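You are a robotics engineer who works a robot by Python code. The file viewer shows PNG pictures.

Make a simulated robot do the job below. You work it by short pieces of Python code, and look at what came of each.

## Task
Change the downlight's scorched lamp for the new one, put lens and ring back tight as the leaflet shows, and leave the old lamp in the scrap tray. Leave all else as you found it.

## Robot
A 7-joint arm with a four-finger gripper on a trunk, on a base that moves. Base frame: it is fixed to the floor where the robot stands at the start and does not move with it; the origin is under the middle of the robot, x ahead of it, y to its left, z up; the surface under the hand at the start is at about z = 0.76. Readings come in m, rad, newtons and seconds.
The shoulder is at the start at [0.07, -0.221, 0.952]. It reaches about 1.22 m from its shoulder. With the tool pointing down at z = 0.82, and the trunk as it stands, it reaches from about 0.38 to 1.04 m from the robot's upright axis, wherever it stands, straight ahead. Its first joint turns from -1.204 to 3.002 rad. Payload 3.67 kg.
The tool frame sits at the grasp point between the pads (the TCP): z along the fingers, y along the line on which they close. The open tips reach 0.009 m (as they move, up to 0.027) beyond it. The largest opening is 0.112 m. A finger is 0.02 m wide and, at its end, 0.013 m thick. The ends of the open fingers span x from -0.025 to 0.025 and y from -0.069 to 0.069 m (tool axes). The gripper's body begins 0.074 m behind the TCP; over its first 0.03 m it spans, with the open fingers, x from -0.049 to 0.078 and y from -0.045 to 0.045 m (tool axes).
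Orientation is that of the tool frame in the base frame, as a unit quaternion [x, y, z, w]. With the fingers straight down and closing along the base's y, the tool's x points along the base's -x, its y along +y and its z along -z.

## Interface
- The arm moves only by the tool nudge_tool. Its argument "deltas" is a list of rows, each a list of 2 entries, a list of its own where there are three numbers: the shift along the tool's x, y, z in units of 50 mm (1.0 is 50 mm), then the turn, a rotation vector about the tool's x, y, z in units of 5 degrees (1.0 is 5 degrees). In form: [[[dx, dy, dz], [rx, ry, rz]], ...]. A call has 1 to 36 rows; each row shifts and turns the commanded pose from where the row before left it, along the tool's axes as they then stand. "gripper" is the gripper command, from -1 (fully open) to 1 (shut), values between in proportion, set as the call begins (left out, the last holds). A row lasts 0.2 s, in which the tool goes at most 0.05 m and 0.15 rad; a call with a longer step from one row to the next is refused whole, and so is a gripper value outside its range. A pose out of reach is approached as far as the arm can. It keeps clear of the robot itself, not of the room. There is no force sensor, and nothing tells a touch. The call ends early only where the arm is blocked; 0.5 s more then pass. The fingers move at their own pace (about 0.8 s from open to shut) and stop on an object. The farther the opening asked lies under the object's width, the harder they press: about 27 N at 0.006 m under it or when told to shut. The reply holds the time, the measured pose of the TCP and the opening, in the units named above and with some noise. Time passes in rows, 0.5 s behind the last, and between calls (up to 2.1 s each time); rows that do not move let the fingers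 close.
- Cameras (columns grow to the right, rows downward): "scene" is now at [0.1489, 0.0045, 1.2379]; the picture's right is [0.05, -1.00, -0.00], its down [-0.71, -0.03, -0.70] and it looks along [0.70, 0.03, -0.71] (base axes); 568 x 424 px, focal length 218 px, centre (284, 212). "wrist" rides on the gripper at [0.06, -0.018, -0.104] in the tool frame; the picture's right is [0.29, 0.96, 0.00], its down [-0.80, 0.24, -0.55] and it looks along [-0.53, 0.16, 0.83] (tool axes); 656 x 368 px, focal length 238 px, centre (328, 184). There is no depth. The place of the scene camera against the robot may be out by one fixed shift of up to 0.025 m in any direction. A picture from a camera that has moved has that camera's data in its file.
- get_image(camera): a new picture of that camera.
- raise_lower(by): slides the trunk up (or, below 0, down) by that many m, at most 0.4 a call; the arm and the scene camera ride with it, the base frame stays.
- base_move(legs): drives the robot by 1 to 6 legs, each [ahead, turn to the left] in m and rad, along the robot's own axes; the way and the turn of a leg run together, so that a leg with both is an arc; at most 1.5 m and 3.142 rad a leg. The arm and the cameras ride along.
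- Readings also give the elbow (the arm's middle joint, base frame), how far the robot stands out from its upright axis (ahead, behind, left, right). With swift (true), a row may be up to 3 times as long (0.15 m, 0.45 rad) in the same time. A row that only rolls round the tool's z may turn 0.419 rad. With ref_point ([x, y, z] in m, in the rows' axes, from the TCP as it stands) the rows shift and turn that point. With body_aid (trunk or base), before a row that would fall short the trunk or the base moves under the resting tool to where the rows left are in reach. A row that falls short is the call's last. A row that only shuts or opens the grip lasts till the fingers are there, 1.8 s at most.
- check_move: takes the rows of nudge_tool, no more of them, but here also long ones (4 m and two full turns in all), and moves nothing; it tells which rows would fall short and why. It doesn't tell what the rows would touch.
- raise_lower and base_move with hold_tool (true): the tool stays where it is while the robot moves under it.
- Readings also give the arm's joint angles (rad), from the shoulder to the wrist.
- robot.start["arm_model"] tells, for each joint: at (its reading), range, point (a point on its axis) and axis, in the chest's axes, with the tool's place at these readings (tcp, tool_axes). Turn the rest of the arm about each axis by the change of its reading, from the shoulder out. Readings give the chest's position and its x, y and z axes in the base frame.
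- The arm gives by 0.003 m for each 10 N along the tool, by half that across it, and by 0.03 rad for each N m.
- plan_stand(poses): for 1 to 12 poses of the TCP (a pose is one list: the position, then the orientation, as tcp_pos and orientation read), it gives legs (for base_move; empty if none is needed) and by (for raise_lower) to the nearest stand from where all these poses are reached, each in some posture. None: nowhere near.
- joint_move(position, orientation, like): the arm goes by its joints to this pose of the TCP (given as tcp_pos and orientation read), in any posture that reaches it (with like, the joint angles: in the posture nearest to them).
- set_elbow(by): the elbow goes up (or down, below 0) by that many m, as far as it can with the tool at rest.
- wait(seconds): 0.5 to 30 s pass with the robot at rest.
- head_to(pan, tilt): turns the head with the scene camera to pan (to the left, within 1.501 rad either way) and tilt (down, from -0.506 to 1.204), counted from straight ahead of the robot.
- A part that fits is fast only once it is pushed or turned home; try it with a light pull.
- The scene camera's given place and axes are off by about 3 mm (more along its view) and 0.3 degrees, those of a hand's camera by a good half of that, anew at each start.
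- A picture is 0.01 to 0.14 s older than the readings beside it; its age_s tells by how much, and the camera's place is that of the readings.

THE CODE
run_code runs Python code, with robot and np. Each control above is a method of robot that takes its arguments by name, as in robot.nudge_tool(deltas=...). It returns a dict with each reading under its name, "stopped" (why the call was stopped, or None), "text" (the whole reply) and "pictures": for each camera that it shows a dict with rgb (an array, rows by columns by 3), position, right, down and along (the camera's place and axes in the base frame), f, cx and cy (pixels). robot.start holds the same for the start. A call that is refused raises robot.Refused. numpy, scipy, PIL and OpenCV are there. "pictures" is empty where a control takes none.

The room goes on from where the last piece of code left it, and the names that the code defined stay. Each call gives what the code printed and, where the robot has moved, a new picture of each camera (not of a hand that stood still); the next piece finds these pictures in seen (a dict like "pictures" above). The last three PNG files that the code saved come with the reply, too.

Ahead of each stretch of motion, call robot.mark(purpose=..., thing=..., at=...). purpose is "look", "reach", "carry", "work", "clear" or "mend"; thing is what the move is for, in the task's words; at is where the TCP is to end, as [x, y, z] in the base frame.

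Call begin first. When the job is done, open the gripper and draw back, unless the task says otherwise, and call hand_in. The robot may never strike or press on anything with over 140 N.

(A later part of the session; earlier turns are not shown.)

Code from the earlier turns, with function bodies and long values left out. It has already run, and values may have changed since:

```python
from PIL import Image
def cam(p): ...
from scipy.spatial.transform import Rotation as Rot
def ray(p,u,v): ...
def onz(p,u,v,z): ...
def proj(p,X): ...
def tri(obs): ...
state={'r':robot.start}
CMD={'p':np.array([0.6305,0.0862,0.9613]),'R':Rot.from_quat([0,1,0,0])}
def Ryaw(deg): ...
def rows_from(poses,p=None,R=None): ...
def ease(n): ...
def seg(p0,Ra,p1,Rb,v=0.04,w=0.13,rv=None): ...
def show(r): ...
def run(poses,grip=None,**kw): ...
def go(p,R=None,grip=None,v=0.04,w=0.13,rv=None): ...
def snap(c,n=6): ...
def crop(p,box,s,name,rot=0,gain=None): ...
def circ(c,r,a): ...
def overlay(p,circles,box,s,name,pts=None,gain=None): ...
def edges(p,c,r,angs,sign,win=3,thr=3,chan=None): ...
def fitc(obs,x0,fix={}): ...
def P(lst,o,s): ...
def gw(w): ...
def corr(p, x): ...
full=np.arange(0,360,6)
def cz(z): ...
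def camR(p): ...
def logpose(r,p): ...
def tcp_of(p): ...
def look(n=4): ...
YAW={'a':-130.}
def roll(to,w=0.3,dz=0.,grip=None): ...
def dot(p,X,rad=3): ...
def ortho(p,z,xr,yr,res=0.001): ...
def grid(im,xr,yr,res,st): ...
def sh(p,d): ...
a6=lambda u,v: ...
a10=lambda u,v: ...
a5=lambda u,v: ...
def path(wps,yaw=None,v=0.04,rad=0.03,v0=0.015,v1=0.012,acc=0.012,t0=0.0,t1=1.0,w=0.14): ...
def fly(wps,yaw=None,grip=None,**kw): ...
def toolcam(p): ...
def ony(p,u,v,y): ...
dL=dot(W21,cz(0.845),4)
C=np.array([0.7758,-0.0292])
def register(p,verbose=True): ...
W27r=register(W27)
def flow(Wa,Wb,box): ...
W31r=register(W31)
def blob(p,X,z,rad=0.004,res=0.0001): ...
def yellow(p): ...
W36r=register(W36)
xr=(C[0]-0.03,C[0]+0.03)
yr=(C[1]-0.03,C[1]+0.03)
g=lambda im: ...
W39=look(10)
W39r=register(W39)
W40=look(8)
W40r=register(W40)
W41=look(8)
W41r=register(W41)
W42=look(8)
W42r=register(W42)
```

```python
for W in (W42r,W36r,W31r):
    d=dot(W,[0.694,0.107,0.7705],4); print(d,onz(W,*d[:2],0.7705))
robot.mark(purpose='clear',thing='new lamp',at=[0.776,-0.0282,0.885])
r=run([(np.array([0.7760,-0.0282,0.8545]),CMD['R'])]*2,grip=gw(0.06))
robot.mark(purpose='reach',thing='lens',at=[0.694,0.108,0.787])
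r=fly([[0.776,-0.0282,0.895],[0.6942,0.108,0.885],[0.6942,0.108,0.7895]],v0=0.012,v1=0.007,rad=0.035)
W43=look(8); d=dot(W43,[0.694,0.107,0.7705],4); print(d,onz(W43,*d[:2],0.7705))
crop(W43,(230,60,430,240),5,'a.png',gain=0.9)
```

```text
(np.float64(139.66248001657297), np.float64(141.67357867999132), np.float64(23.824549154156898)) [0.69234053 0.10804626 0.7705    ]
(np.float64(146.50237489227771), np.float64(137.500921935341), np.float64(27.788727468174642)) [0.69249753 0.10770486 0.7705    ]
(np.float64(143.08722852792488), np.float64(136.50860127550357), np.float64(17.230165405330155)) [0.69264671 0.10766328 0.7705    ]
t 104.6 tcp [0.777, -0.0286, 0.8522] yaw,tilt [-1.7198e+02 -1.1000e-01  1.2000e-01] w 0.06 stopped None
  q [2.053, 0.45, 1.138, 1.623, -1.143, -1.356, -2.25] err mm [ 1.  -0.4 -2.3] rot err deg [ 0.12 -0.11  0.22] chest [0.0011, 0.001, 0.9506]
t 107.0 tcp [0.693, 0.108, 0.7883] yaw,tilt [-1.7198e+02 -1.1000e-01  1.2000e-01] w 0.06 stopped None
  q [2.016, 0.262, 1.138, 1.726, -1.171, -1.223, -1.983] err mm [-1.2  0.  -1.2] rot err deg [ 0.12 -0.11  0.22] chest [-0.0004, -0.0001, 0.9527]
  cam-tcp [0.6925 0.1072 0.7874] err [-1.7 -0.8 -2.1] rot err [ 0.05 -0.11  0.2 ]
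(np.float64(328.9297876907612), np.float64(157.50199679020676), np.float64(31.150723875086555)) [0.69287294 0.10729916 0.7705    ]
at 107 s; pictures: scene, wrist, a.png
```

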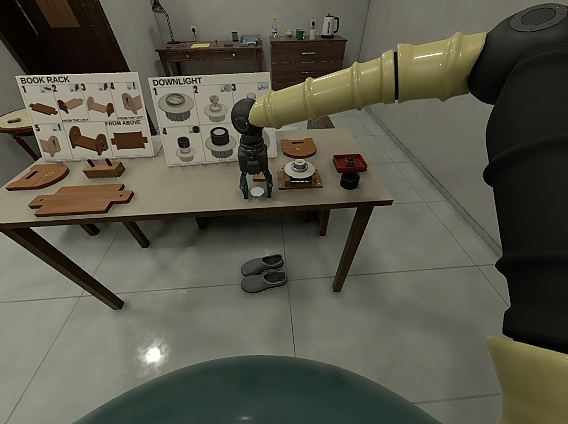

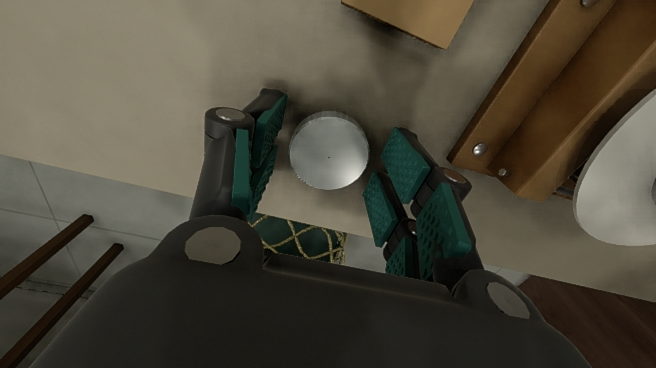

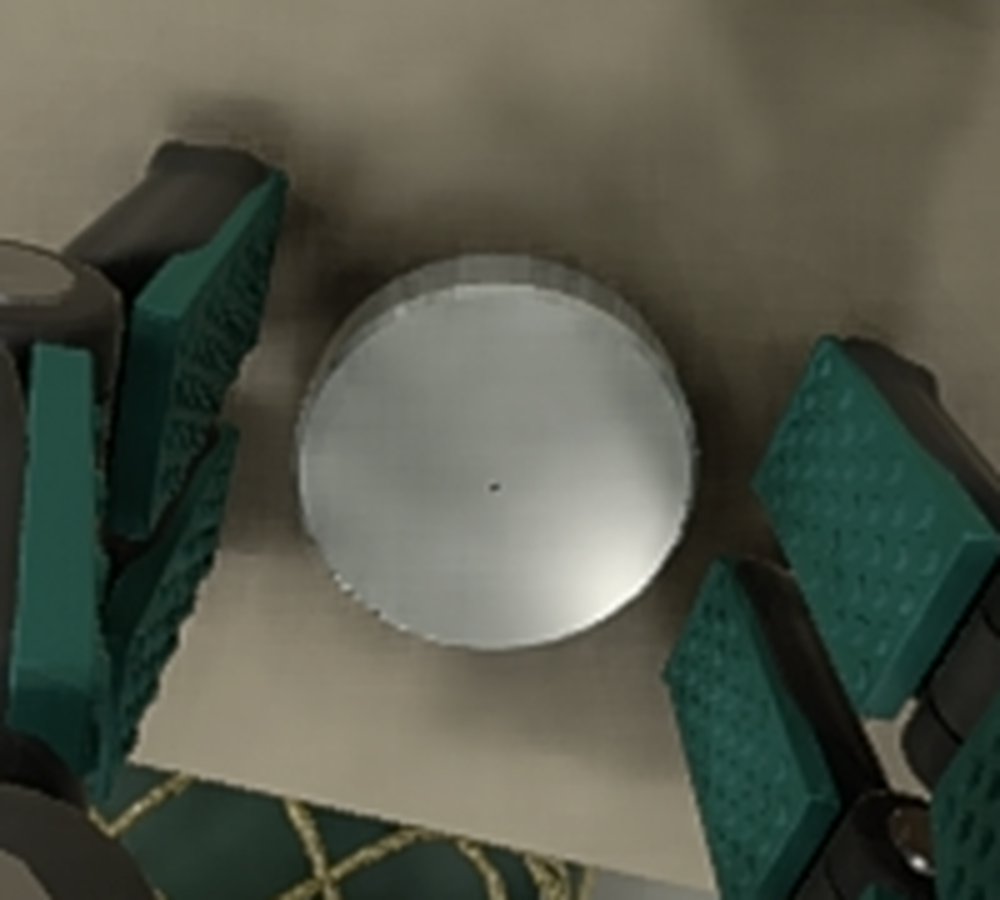

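```python
r=run([(CMD['p'],CMD['R'])]*2,grip=gw(0.0395))
W44=look(6); print(dot(W44,tcp_of(W44)[0]-[0,0,0.017],4))
robot.mark(purpose='carry',thing='lens, onto the new lamp',at=[0.776,-0.0282,0.8615])
r=fly([[0.6942,0.108,0.89],[0.7760,-0.0282,0.895],[0.7760,-0.0282,0.8705]],v0=0.008,v1=0.006,rad=0.03)
W45=look(8); W45r=register(W45); t=tcp_of(W45r)[0]; d=dot(W45,tcp_of(W45)[0]-[0,0,0.017],4); print(t.round(4),d,onz(W45r,*d[:2],t[2]-0.017))
print('before',tcp_of(W21r)[0].round(4),onz(W21r,*dL[:2],0.8448),onz(W20r,330.882,157.685,0.8448))
crop(W45,(230,60,430,240),5,'a.png',gain=0.9)
```

```text
t 108.1 tcp [0.6934, 0.1076, 0.7883] yaw,tilt [-1.7198e+02 -1.1000e-01  1.2000e-01] w 0.0446 stopped None
  q [2.016, 0.262, 1.138, 1.726, -1.171, -1.223, -1.983] err mm [-0.8 -0.4 -1.2] rot err deg [ 0.12 -0.11  0.22] chest [-0.0004, -0.0002, 0.9527]
  cam-tcp [0.6929 0.1068 0.7873] err [-1.3 -1.2 -2.2] rot err [ 0.07 -0.1   0.2 ]
(np.float64(329.85679490885167), np.float64(158.1392521946661), np.float64(29.171345575129237))
t 110.5 tcp [0.7765, -0.0291, 0.8685] yaw,tilt [-1.7186e+02 -1.1000e-01  1.2000e-01] w 0.0446 stopped None
  q [2.059, 0.452, 1.157, 1.614, -1.136, -1.381, -2.251] err mm [ 0.5 -0.9 -2. ] rot err deg [ 0.12 -0.11  0.34] chest [-0.0012, -0.0006, 0.9512]
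  cam-tcp [ 0.7758 -0.0288  0.8694] err [-0.2 -0.6 -1.1] rot err [ 0.13 -0.13  0.29]
  reg shift mm [-0.06  0.51 -0.51] n 67 med res 0.06
[ 0.7758 -0.0283  0.8689] (np.float64(329.86686403665834), np.float64(158.14786488656912), np.float64(31.46559054659309)) [ 0.77588638 -0.0289003   0.85192411]
before [ 0.7759 -0.0284  0.8617] [ 0.77618919 -0.02899026  0.8448    ] [ 0.77589674 -0.02929323  0.8448    ]
at 111 s; pictures: scene, wrist, a.png
```

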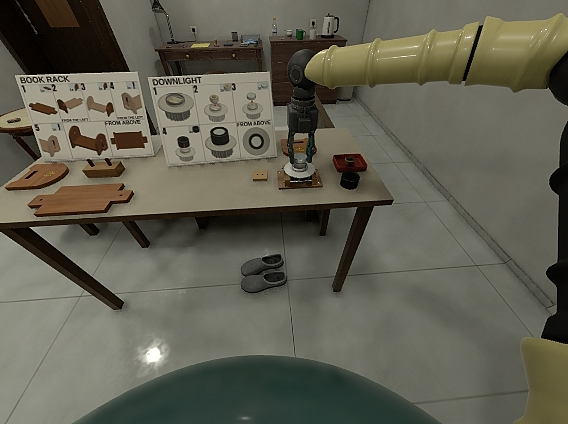

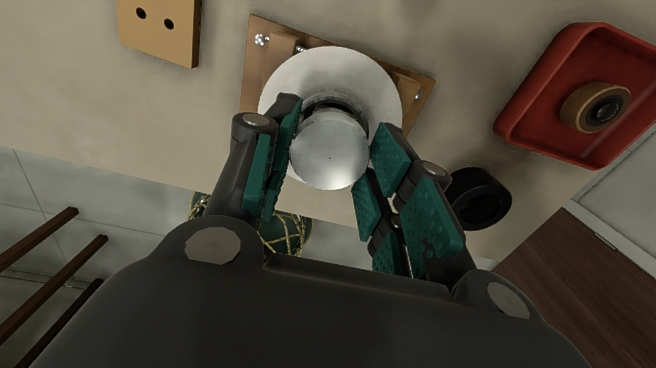

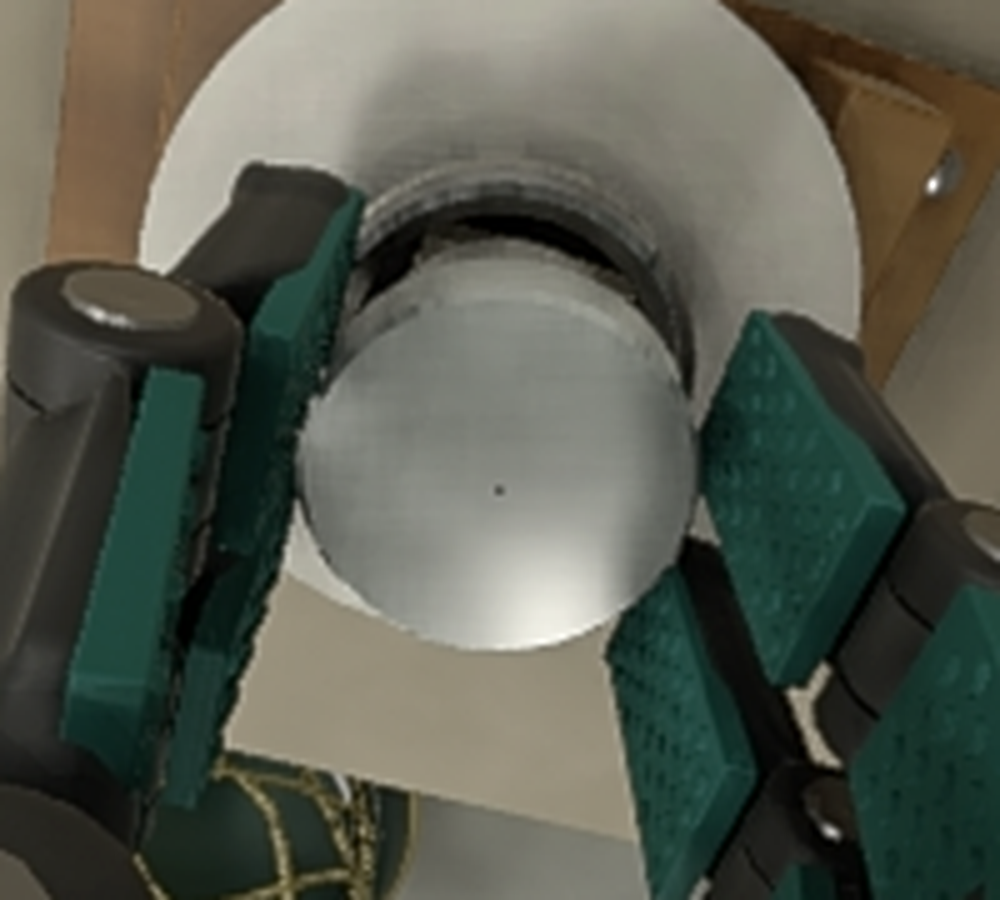

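```python
r=run([(np.array([0.7759,-0.0283,z]),CMD['R']) for z in (0.867,0.8635,0.8605)])
W46=look(8); W46r=register(W46); t=tcp_of(W46r)[0]; d=dot(W46,tcp_of(W46)[0]-[0,0,0.017],4); print(t.round(4),d,onz(W46r,*d[:2],0.8448))
```

```text
t 111.3 tcp [0.7751, -0.0292, 0.861] yaw,tilt [-1.7198e+02 -2.2000e-01  1.3000e-01] w 0.0446 stopped None
  q [2.056, 0.452, 1.148, 1.621, -1.141, -1.37, -2.25] err mm [-0.8 -0.9  0.5] rot err deg [ 0.13 -0.22  0.22] chest [-0.0014, -0.0007, 0.9514]
  cam-tcp [ 0.7751 -0.0285  0.8618] err [-0.8 -0.2  1.3] rot err [ 0.04 -0.09  0.25]
  reg shift mm [ 0.19 -0.06 -0.06] n 66 med res 0.054
[ 0.7753 -0.0286  0.8617] (np.float64(329.8447429304708), np.float64(158.1344716362518), np.float64(31.461973129125568)) [ 0.77544823 -0.02919864  0.8448    ]
at 111 s; pictures: scene, wrist
```

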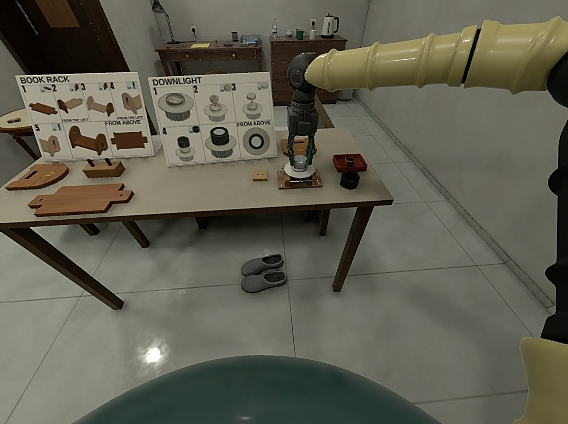

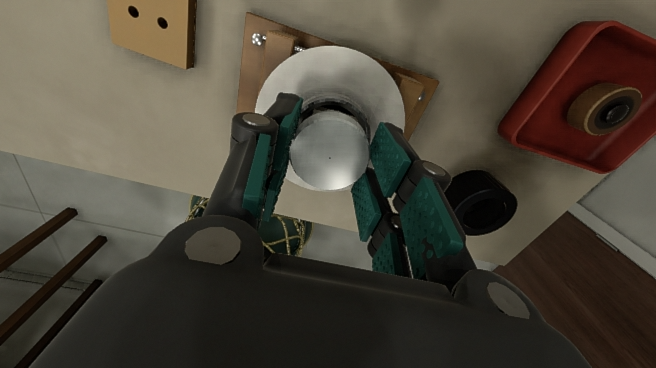

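```python
robot.mark(purpose='clear',thing='lens',at=[0.776,-0.028,0.89])
r=run([(np.array([0.7759,-0.0283,0.8625]),CMD['R'])]*2,grip=gw(0.076))
W47=look(8); W47r=register(W47); d=dot(W47r,cz(0.8448),4); print(d,onz(W47r,*d[:2],0.8448))
robot.mark(purpose='reach',thing='ring',at=[0.757,-0.20,0.7875])
r=fly([[0.7759,-0.0283,0.90],[0.7572,-0.20,0.885],[0.7572,-0.20,0.7895]],v0=0.012,v1=0.008,rad=0.035)
W48=look(8); S48=snap('scene',8)
crop(W48,(200,40,460,280),4,'a.png',gain=0.55)
crop(S48,(275,140,380,195),11,'b.png',gain=0.8)
```

```text
t 112.0 tcp [0.7754, -0.0291, 0.8598] yaw,tilt [-1.7198e+02 -2.2000e-01  1.3000e-01] w 0.0757 stopped None
  q [2.056, 0.454, 1.148, 1.623, -1.141, -1.367, -2.25] err mm [-0.5 -0.8 -2.7] rot err deg [ 0.13 -0.22  0.22] chest [-0.0012, -0.0007, 0.9511]
  cam-tcp [ 0.775  -0.0298  0.8605] err [-0.9 -1.5 -2. ] rot err [ 0.13 -0.16  0.25]
  reg shift mm [ 0.36  0.83 -0.14] n 85 med res 0.049
(np.float64(329.35776739466183), np.float64(159.12746531383962), np.float64(40.22146369957795)) [ 0.77542259 -0.02923613  0.8448    ]
t 115.0 tcp [0.7578, -0.2006, 0.788] yaw,tilt [-1.7198e+02 -2.2000e-01  1.3000e-01] w 0.0757 stopped None
  q [2.033, 0.738, 1.051, 1.773, -1.272, -1.318, -2.374] err mm [ 0.6 -0.6 -1.5] rot err deg [ 0.13 -0.22  0.22] chest [-0.0005, 0.0004, 0.9524]
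  cam-tcp [ 0.7569 -0.2003  0.7892] err [-0.3 -0.3 -0.3] rot err [ 0.16 -0.14  0.25]
at 115 s; pictures: scene, wrist, a.png, b.png
```

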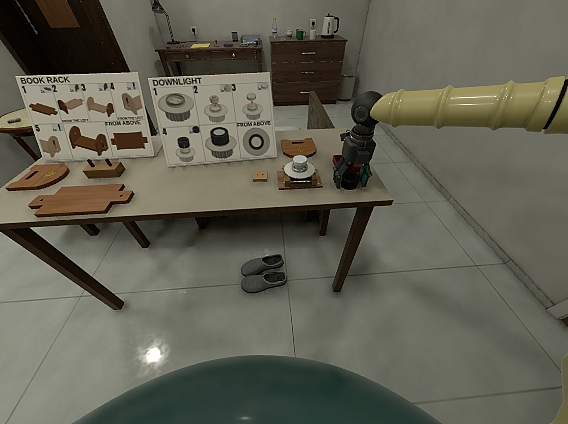

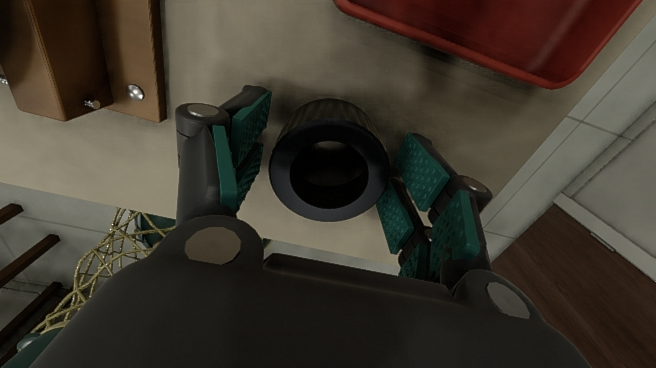

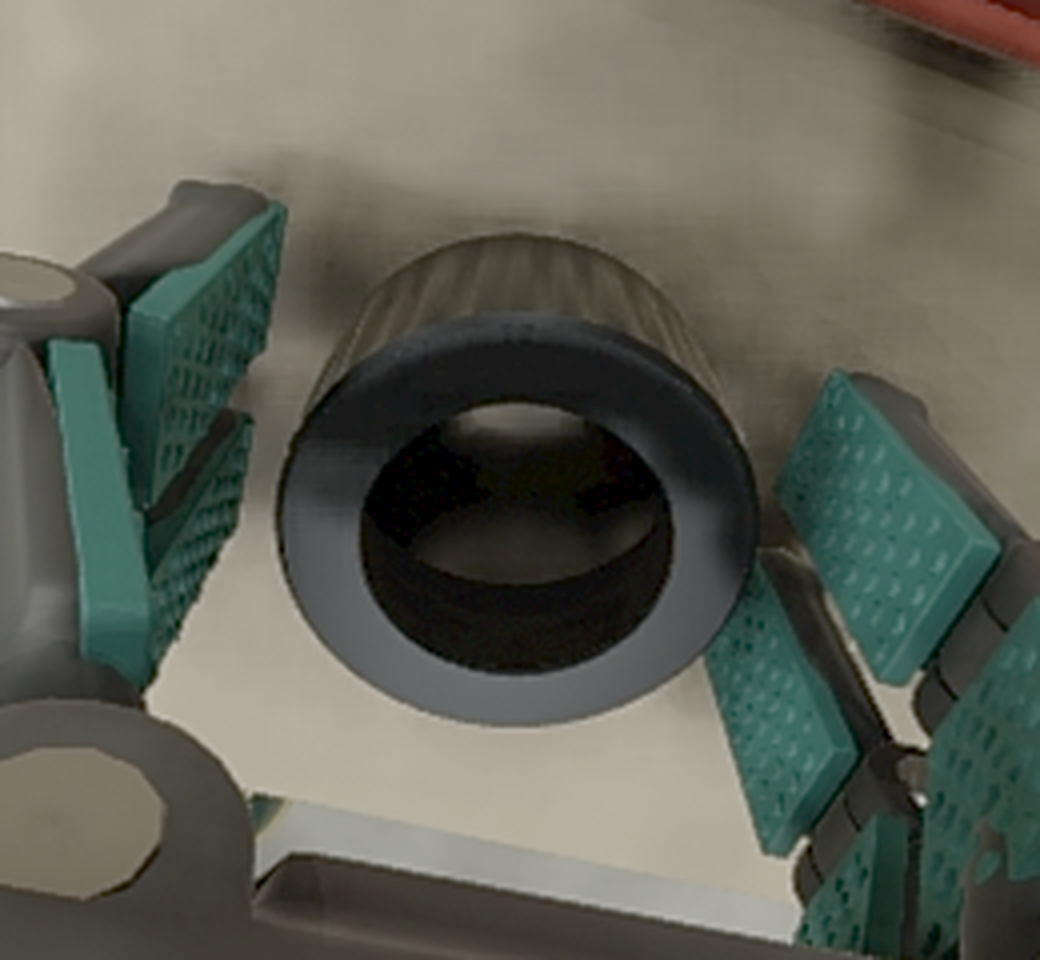

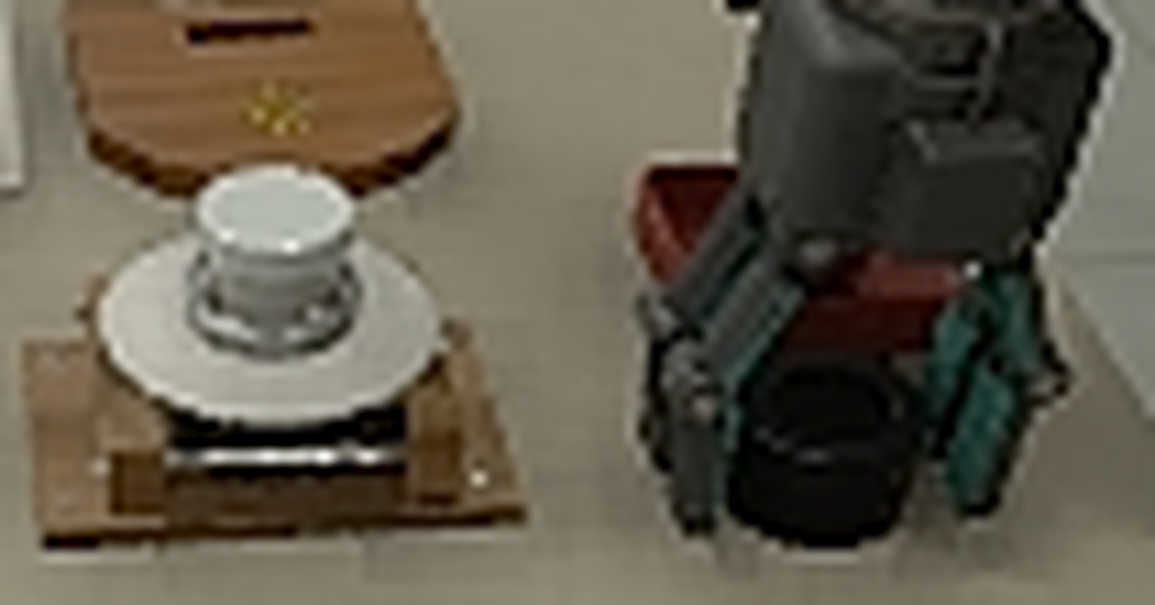

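```python
for n in ('W4','W5','W6','W7','W12','W14','W15'):
    q=register(globals()[n],False); print(n,tcp_of(q)[0].round(4))
r=run([(CMD['p'],CMD['R'])],grip=1)
robot.mark(purpose='carry',thing='ring, onto the downlight',at=[0.776,-0.0283,0.847])
r=fly([[0.7572,-0.20,0.895],[0.7759,-0.0283,0.912],[0.7759,-0.0283,0.8835]],yaw=215,t0=0.15,t1=0.85,v0=0.01,v1=0.007,rad=0.03)
W49=look(8); W49r=register(W49); print(tcp_of(W49r)[0].round(4))
crop(W49,(200,40,460,280),4,'a.png',gain=0.55)
```

```text
W4 [ 0.7755 -0.0284  0.8425]
W5 [ 0.7755 -0.0299  0.8427]
W6 [ 0.7761 -0.0285  0.844 ]
W7 [ 0.7756 -0.0284  0.844 ]
W12 [ 0.7754 -0.0288  0.8454]
W14 [ 0.7755 -0.0285  0.8471]
W15 [ 0.7752 -0.0287  0.8466]
t 116.2 tcp [0.7574, -0.2009, 0.7882] yaw,tilt [-1.7198e+02 -2.2000e-01  1.3000e-01] w 0.058 stopped None
  q [2.033, 0.738, 1.049, 1.775, -1.272, -1.318, -2.374] err mm [ 0.2 -0.9 -1.3] rot err deg [ 0.13 -0.22  0.22] chest [-0.0006, 0.0005, 0.9524]
t 118.8 tcp [0.7761, -0.0285, 0.8815] yaw,tilt [-144.83    0.18    0.18] w 0.058 stopped None
  q [2.035, 0.464, 1.21, 1.609, -1.155, -1.426, -2.719] err mm [ 0.2 -0.2 -2. ] rot err deg [0.18 0.18 0.17] chest [0.0005, 0.0005, 0.9539]
  cam-tcp [ 0.7754 -0.0285  0.882 ] err [-0.5 -0.2 -1.5] rot err [0.2  0.25 0.37]
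  reg shift mm [-0.23 -0.26  0.09] n 72 med res 0.064
[ 0.7752 -0.0288  0.882 ]
at 119 s; pictures: scene, wrist, a.png
```

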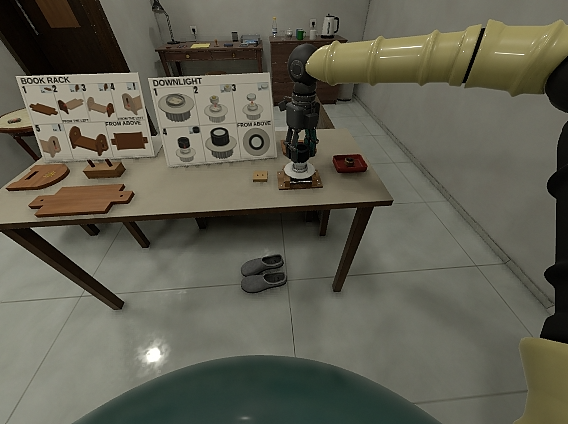

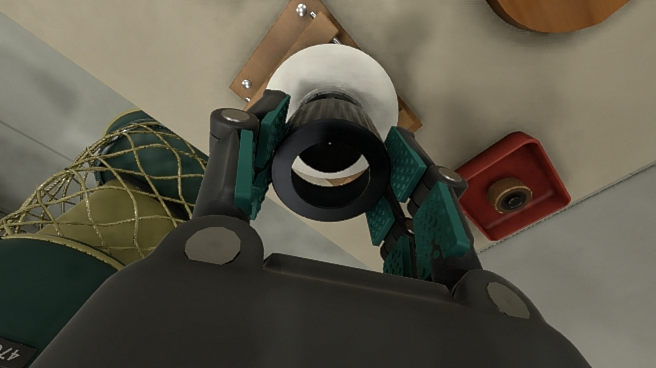

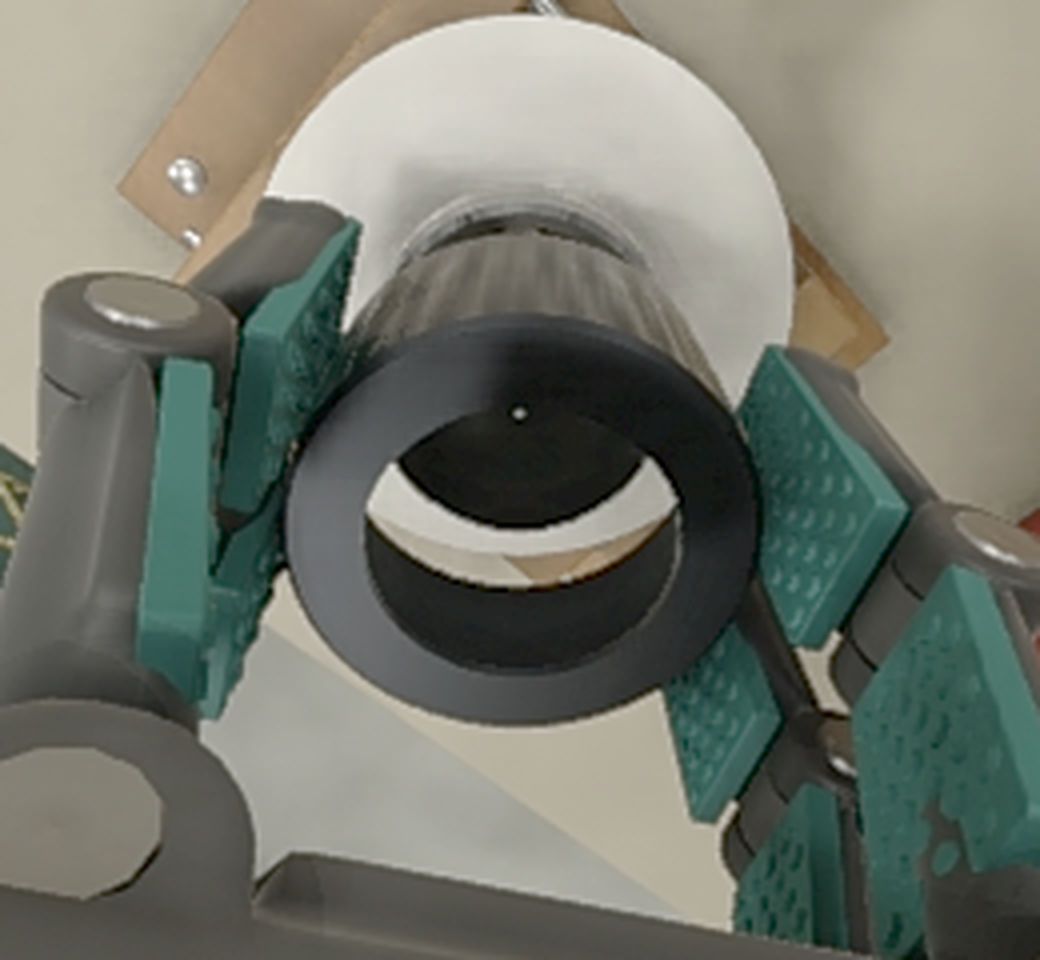

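```python
r=fly([[0.7761,-0.0281,0.8465]],v0=0.006,v=0.008,v1=0.003,acc=0.003)
W50=look(8); W50r=register(W50); print(tcp_of(W50r)[0].round(4),dot(W50r,cz(0.8448),4))
crop(W50,(200,40,460,280),4,'a.png',gain=0.55)
```

```text
t 120.3 tcp [0.776, -0.0281, 0.8463] yaw,tilt [-1.4483e+02 -7.0000e-02  1.4000e-01] w 0.058 stopped None
  q [2.007, 0.464, 1.187, 1.627, -1.187, -1.384, -2.705] err mm [-0.1  0.  -0.2] rot err deg [ 0.14 -0.07  0.17] chest [0.0002, 0.0004, 0.9536]
  cam-tcp [ 0.7761 -0.0292  0.8477] err [ 0.  -1.1  1.2] rot err [ 0.11 -0.13  0.18]
  reg shift mm [-0.55  0.8  -0.52] n 46 med res 0.061
[ 0.7756 -0.0284  0.8471] (np.float64(329.5294249037286), np.float64(171.9845995923959), np.float64(30.963159177347606))
at 120 s; pictures: scene, wrist, a.png
```

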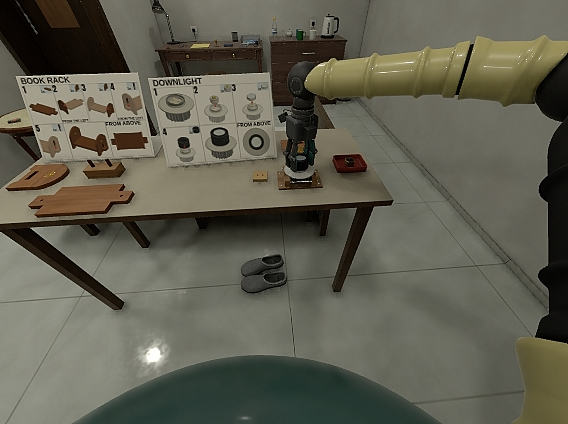

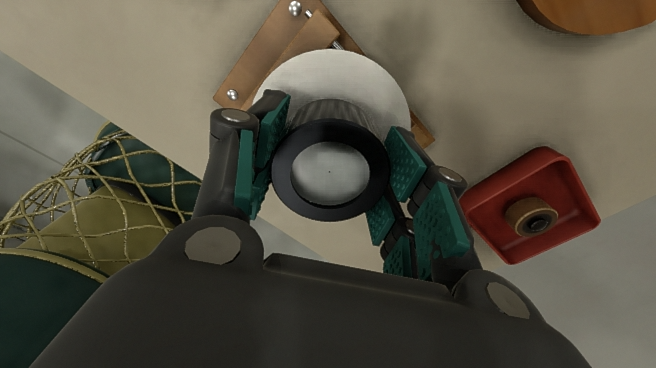

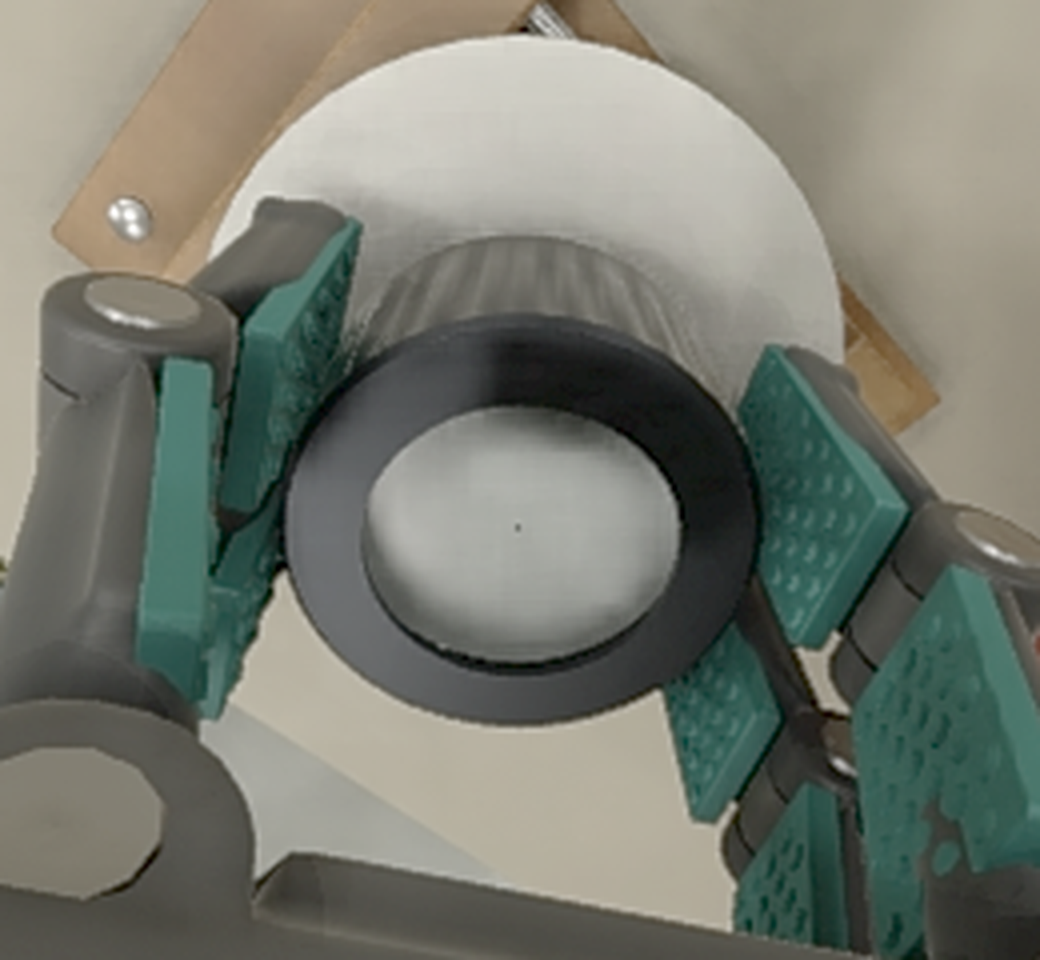

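```python
def roll2(to,dz0=0.,w=0.28,grip=None):
    d=np.radians(to-YAW['a']); p=CMD['p']+[0,0,dz0]
    ps=seg(p,CMD['R'],p,Ryaw(to),w=w,rv=[0,0,d]); rows=[[[0,0,0],[0,0,x[1][2]]] for x in rows_from(ps,p=p)]
    if dz0: rows=[[[0,0,-dz0/0.05],[0,0,0]]]+rows
    a=dict(deltas=rows)
    if grip is not None: a['gripper']=grip
    r=robot.nudge_tool(**a); CMD['p']=p;CMD['R']=Ryaw(to);YAW['a']=to;state['r']=r;show(r);return r
def status():
    W=look(8); q=register(W,False); t=tcp_of(q)[0]
    e=edges(q,np.array([C[0],C[1],t[2]+0.0035]),0.0297,full,1,thr=25,win=3)
    print('  reg tcp',t.round(4),'dot',np.round(dot(q,cz(0.8448),4),2)); return W,q
robot.mark(purpose='work',thing='screw the ring on',at=[0.7761,-0.0281,0.845])
r=roll2(-130,dz0=-0.0015)
W51,q=status()
crop(W51,(200,40,460,280),4,'a.png',gain=0.55)
```

```text
t 125.6 tcp [0.7766, -0.0283, 0.8457] yaw,tilt [-1.2984e+02 -1.0000e-01  5.0000e-02] w 0.058 stopped None
  q [2.524, -0.182, 0.192, 1.628, 0.047, -0.869, 2.496] err mm [ 0.5 -0.2  0.7] rot err deg [ 0.05 -0.1   0.16] chest [0.0005, -0.0004, 0.9519]
  cam-tcp [ 0.7765 -0.0279  0.8445] err [ 0.4  0.2 -0.5] rot err [ 0.18 -0.2   0.35]
  reg tcp [ 0.7754 -0.0285  0.8458] dot [329.31 173.18  34.97]
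at 126 s; pictures: scene, wrist, a.png
```

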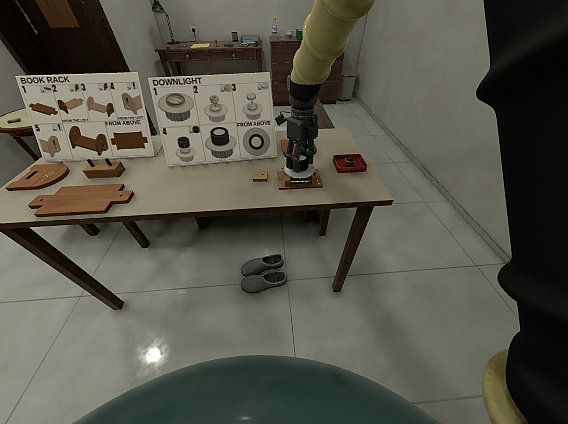

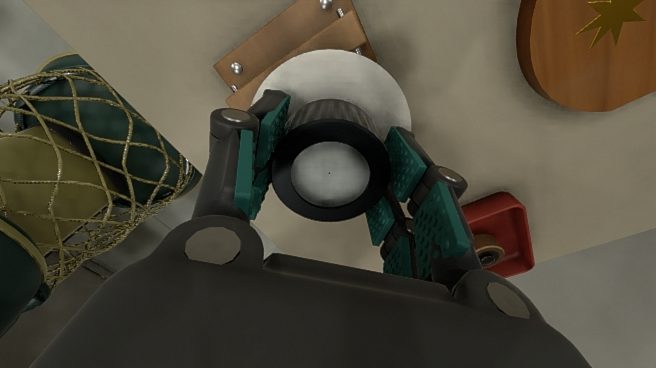

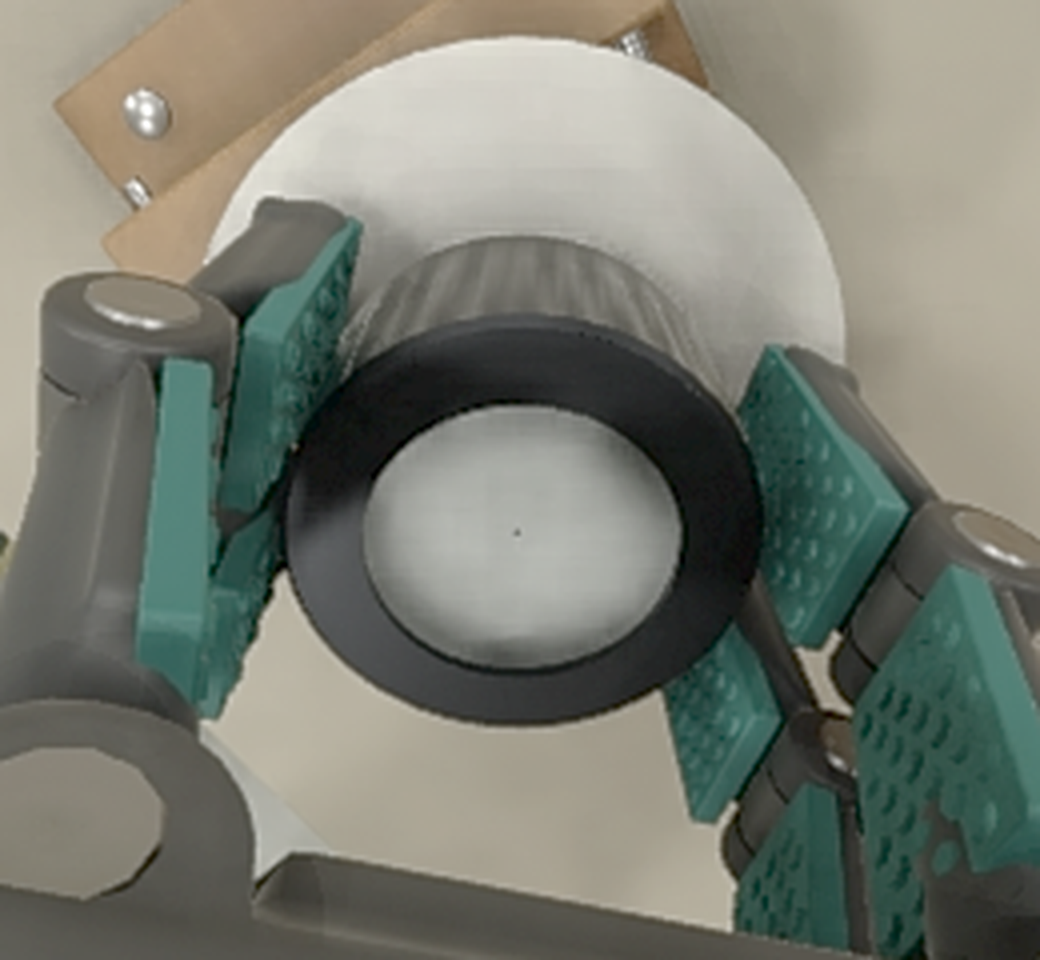

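```python
def rehold(z):
    robot.mark(purpose='reach',thing='ring, new hold for the next turn',at=[0.7759,-0.0283,z])
    run([(np.array([0.7759,-0.0283,z]),CMD['R'])]*2,grip=gw(0.076))
    roll2(215,w=0.4)
    run([(CMD['p'],CMD['R'])],grip=1)
    return status()
W52,q=rehold(0.8465)
robot.mark(purpose='work',thing='screw the ring on',at=[0.7759,-0.0283,0.844])
r=roll2(-130,dz0=-0.002)
W53,q=status()
Image.fromarray(np.hstack([np.array(Image.fromarray((255*(W['rgb']/255.)**0.55).astype(np.uint8)).crop((255,85,405,235)).resize((600,600),Image.LANCZOS)) for W in (W52,W53)])).save('a.png')
```

```text
t 126.2 tcp [0.7764, -0.0281, 0.8454] yaw,tilt [-1.2984e+02 -1.0000e-01  5.0000e-02] w 0.0761 stopped None
  q [2.524, -0.183, 0.19, 1.63, 0.049, -0.869, 2.496] err mm [ 0.5  0.2 -1.1] rot err deg [ 0.05 -0.1   0.16] chest [0.0007, -0.0004, 0.9519]
t 130.1 tcp [0.7761, -0.0286, 0.845] yaw,tilt [-1.4483e+02 -1.1000e-01  3.0000e-02] w 0.0761 stopped None
  q [2.002, 0.466, 1.196, 1.628, -1.194, -1.389, -2.7] err mm [ 0.2 -0.3 -1.5] rot err deg [ 0.03 -0.11  0.17] chest [0.0001, -0.0006, 0.9517]
t 131.0 tcp [0.777, -0.0289, 0.8442] yaw,tilt [-1.4483e+02 -1.1000e-01  3.0000e-02] w 0.0583 stopped None
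  q [2.002, 0.466, 1.194, 1.628, -1.192, -1.389, -2.702] err mm [ 1.1 -0.6 -2.3] rot err deg [ 0.03 -0.11  0.17] chest [-0.0001, -0.0006, 0.9517]
  cam-tcp [ 0.7752 -0.0284  0.8449] err [-0.7 -0.1 -1.6] rot err [ 0.06 -0.12  0.25]
  reg tcp [ 0.7754 -0.0285  0.845 ] dot [329.75 173.6   31.44]
t 136.2 tcp [0.7757, -0.0273, 0.8442] yaw,tilt [-1.3005e+02 -2.6000e-01 -1.0000e-02] w 0.0583 stopped None
  q [2.52, -0.171, 0.202, 1.63, 0.023, -0.866, 2.519] err mm [-0.2  1.  -0.3] rot err deg [-0.01 -0.26 -0.05] chest [-0.0002, 0.0003, 0.9514]
  cam-tcp [ 0.7759 -0.0288  0.8437] err [ 0.  -0.5 -0.8] rot err [-0.   -0.25 -0.03]
  reg tcp [ 0.7753 -0.0285  0.8438] dot [329.32 175.38  31.34]
at 136 s; pictures: scene, wrist, a.png
```

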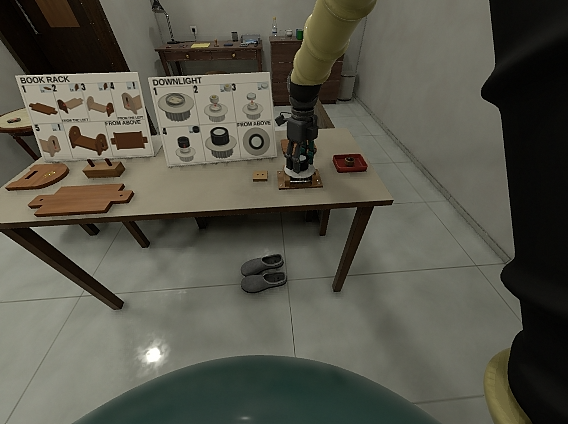

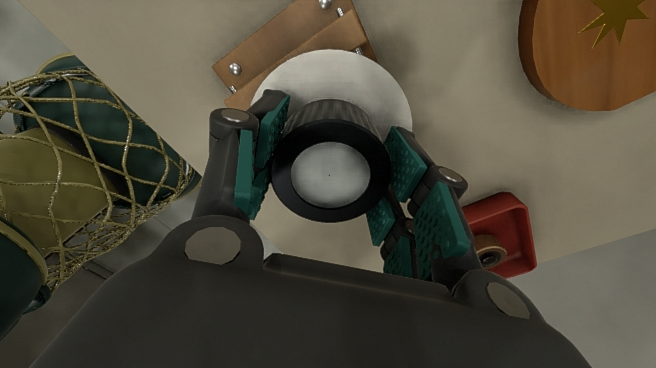

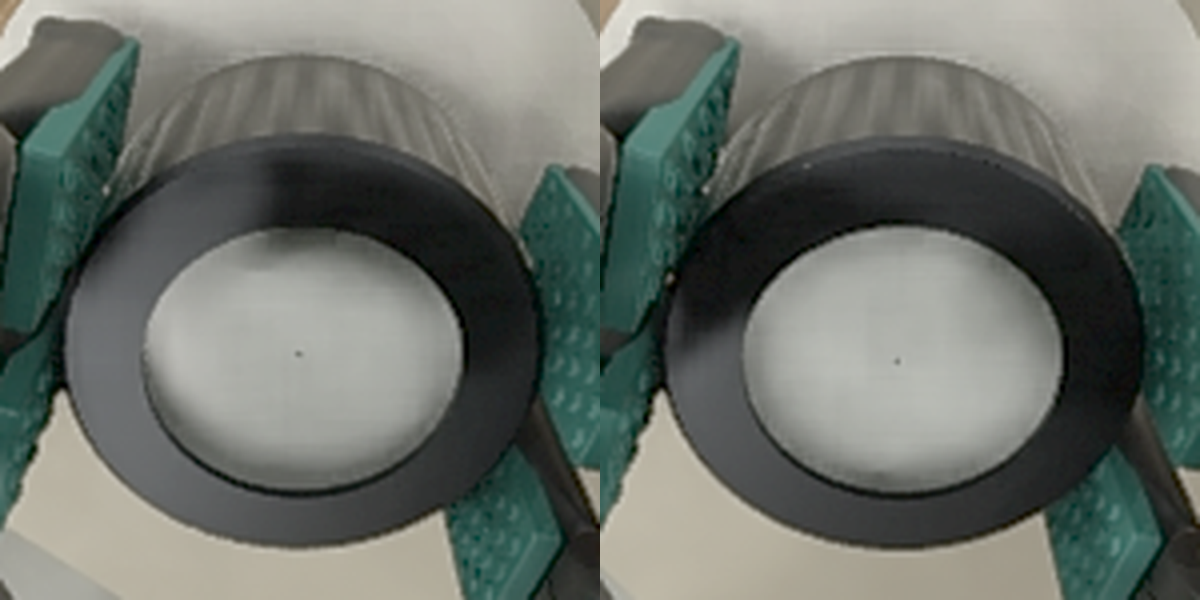

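```python
def pair(Ws,name='a.png'):
    Image.fromarray(np.hstack([np.array(Image.fromarray((255*(W['rgb']/255.)**0.55).astype(np.uint8)).crop((255,85,405,235)).resize((600,600),Image.LANCZOS)) for W in Ws])).save(name)
W54,q=rehold(0.845)
robot.mark(purpose='work',thing='screw the ring tight',at=[0.7759,-0.0283,0.843])
r=roll2(-65,dz0=-0.0015)
W55,q=status()
pair((W54,W55))
```

```text
t 136.9 tcp [0.7748, -0.0286, 0.8446] yaw,tilt [-1.2969e+02 -2.1000e-01  1.0000e-01] w 0.076 stopped None
  q [2.52, -0.171, 0.204, 1.632, 0.021, -0.864, 2.513] err mm [-1.1 -0.3 -0.4] rot err deg [ 0.1  -0.21  0.31] chest [-0.0003, 0.0, 0.9515]
t 140.7 tcp [0.7758, -0.0291, 0.8427] yaw,tilt [-144.62   -0.18    0.18] w 0.076 stopped None
  q [1.993, 0.469, 1.206, 1.63, -1.204, -1.393, -2.7] err mm [-0.1 -0.8 -2.3] rot err deg [ 0.18 -0.18  0.38] chest [0.0011, 0.0006, 0.9512]
t 141.7 tcp [0.7758, -0.0291, 0.8439] yaw,tilt [-1.4462e+02 -2.2000e-01  7.0000e-02] w 0.0588 stopped None
  q [1.993, 0.468, 1.204, 1.628, -1.203, -1.393, -2.7] err mm [-0.1 -0.8 -1.1] rot err deg [ 0.07 -0.22  0.38] chest [0.0006, 0.0006, 0.9511]
  cam-tcp [ 0.7769 -0.0287  0.8429] err [ 1.  -0.4 -2.1] rot err [ 0.06 -0.21  0.36]
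  reg tcp [ 0.7757 -0.0283  0.844 ] dot [329.49 175.18  32.39]
t 146.1 tcp [0.776, -0.0288, 0.8418] yaw,tilt [-65.51  -0.19  -0.12] w 0.0588 stopped None
  q [2.449, 0.042, 0.429, 1.628, -0.387, -0.913, 1.7] err mm [ 0.1 -0.5 -1.7] rot err deg [-0.12 -0.19 -0.5 ] chest [0.0006, 0.0011, 0.9516]
  cam-tcp [ 0.7753 -0.0283  0.8429] err [-0.6 -0.  -0.6] rot err [-0.14  0.01 -0.35]
  reg tcp [ 0.775  -0.029   0.8428] dot [329.05 175.76  27.37]
at 146 s; pictures: scene, wrist, a.png
```

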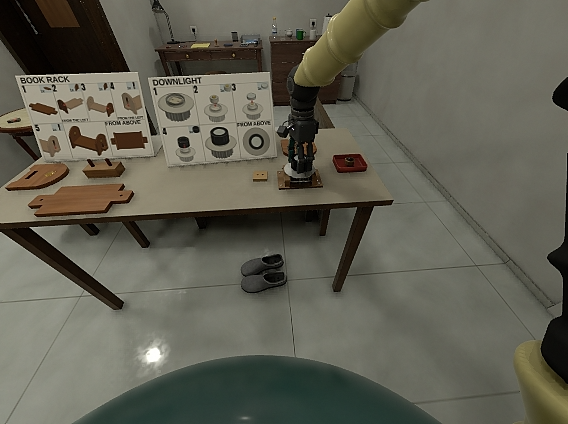

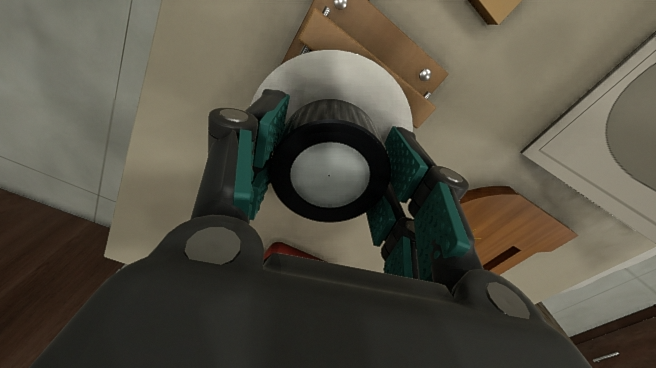

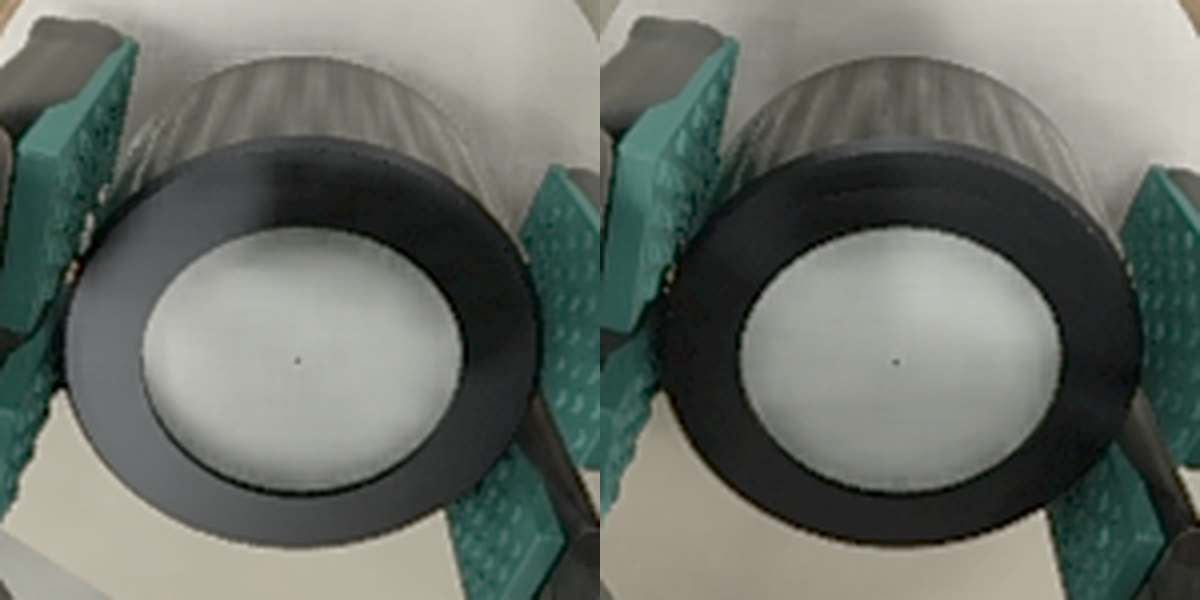

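```python
def lag(r): return np.degrees((Rot.from_quat(r['orientation'])*CMD['R'].inv()).as_rotvec())[2]
for to in (-95,-115,-135):
    r=roll2(to,w=0.15)
    if lag(r)>1.0 or r['stopped']: break
W56,q=status()
pair((W55,W56))
```

```text
t 147.4 tcp [0.776, -0.0288, 0.8417] yaw,tilt [-9.511e+01 -8.000e-02  8.000e-02] w 0.0588 stopped None
  q [2.485, -0.047, 0.33, 1.63, -0.211, -0.88, 2.089] err mm [ 0.1 -0.5 -1.8] rot err deg [ 0.08 -0.08 -0.11] chest [0.0008, 0.001, 0.9514]
t 148.4 tcp [0.776, -0.0289, 0.8416] yaw,tilt [-114.91   -0.23    0.28] w 0.0588 stopped None
  q [2.503, -0.108, 0.265, 1.632, -0.094, -0.866, 2.344] err mm [ 0.1 -0.6 -1.9] rot err deg [ 0.28 -0.23  0.09] chest [0.0002, -0.0006, 0.952]
t 149.5 tcp [0.776, -0.0289, 0.8415] yaw,tilt [-134.82   -0.27    0.24] w 0.0588 stopped None
  q [2.52, -0.173, 0.201, 1.632, 0.03, -0.862, 2.597] err mm [ 0.1 -0.6 -2. ] rot err deg [ 0.24 -0.27  0.18] chest [0.0002, -0.0002, 0.9519]
  cam-tcp [ 0.7757 -0.0291  0.8431] err [-0.2 -0.8 -0.4] rot err [ 0.15 -0.21  0.16]
  reg tcp [ 0.7755 -0.0284  0.8426] dot [329.6  176.62  34.57]
at 149 s; pictures: scene, wrist, a.png
```

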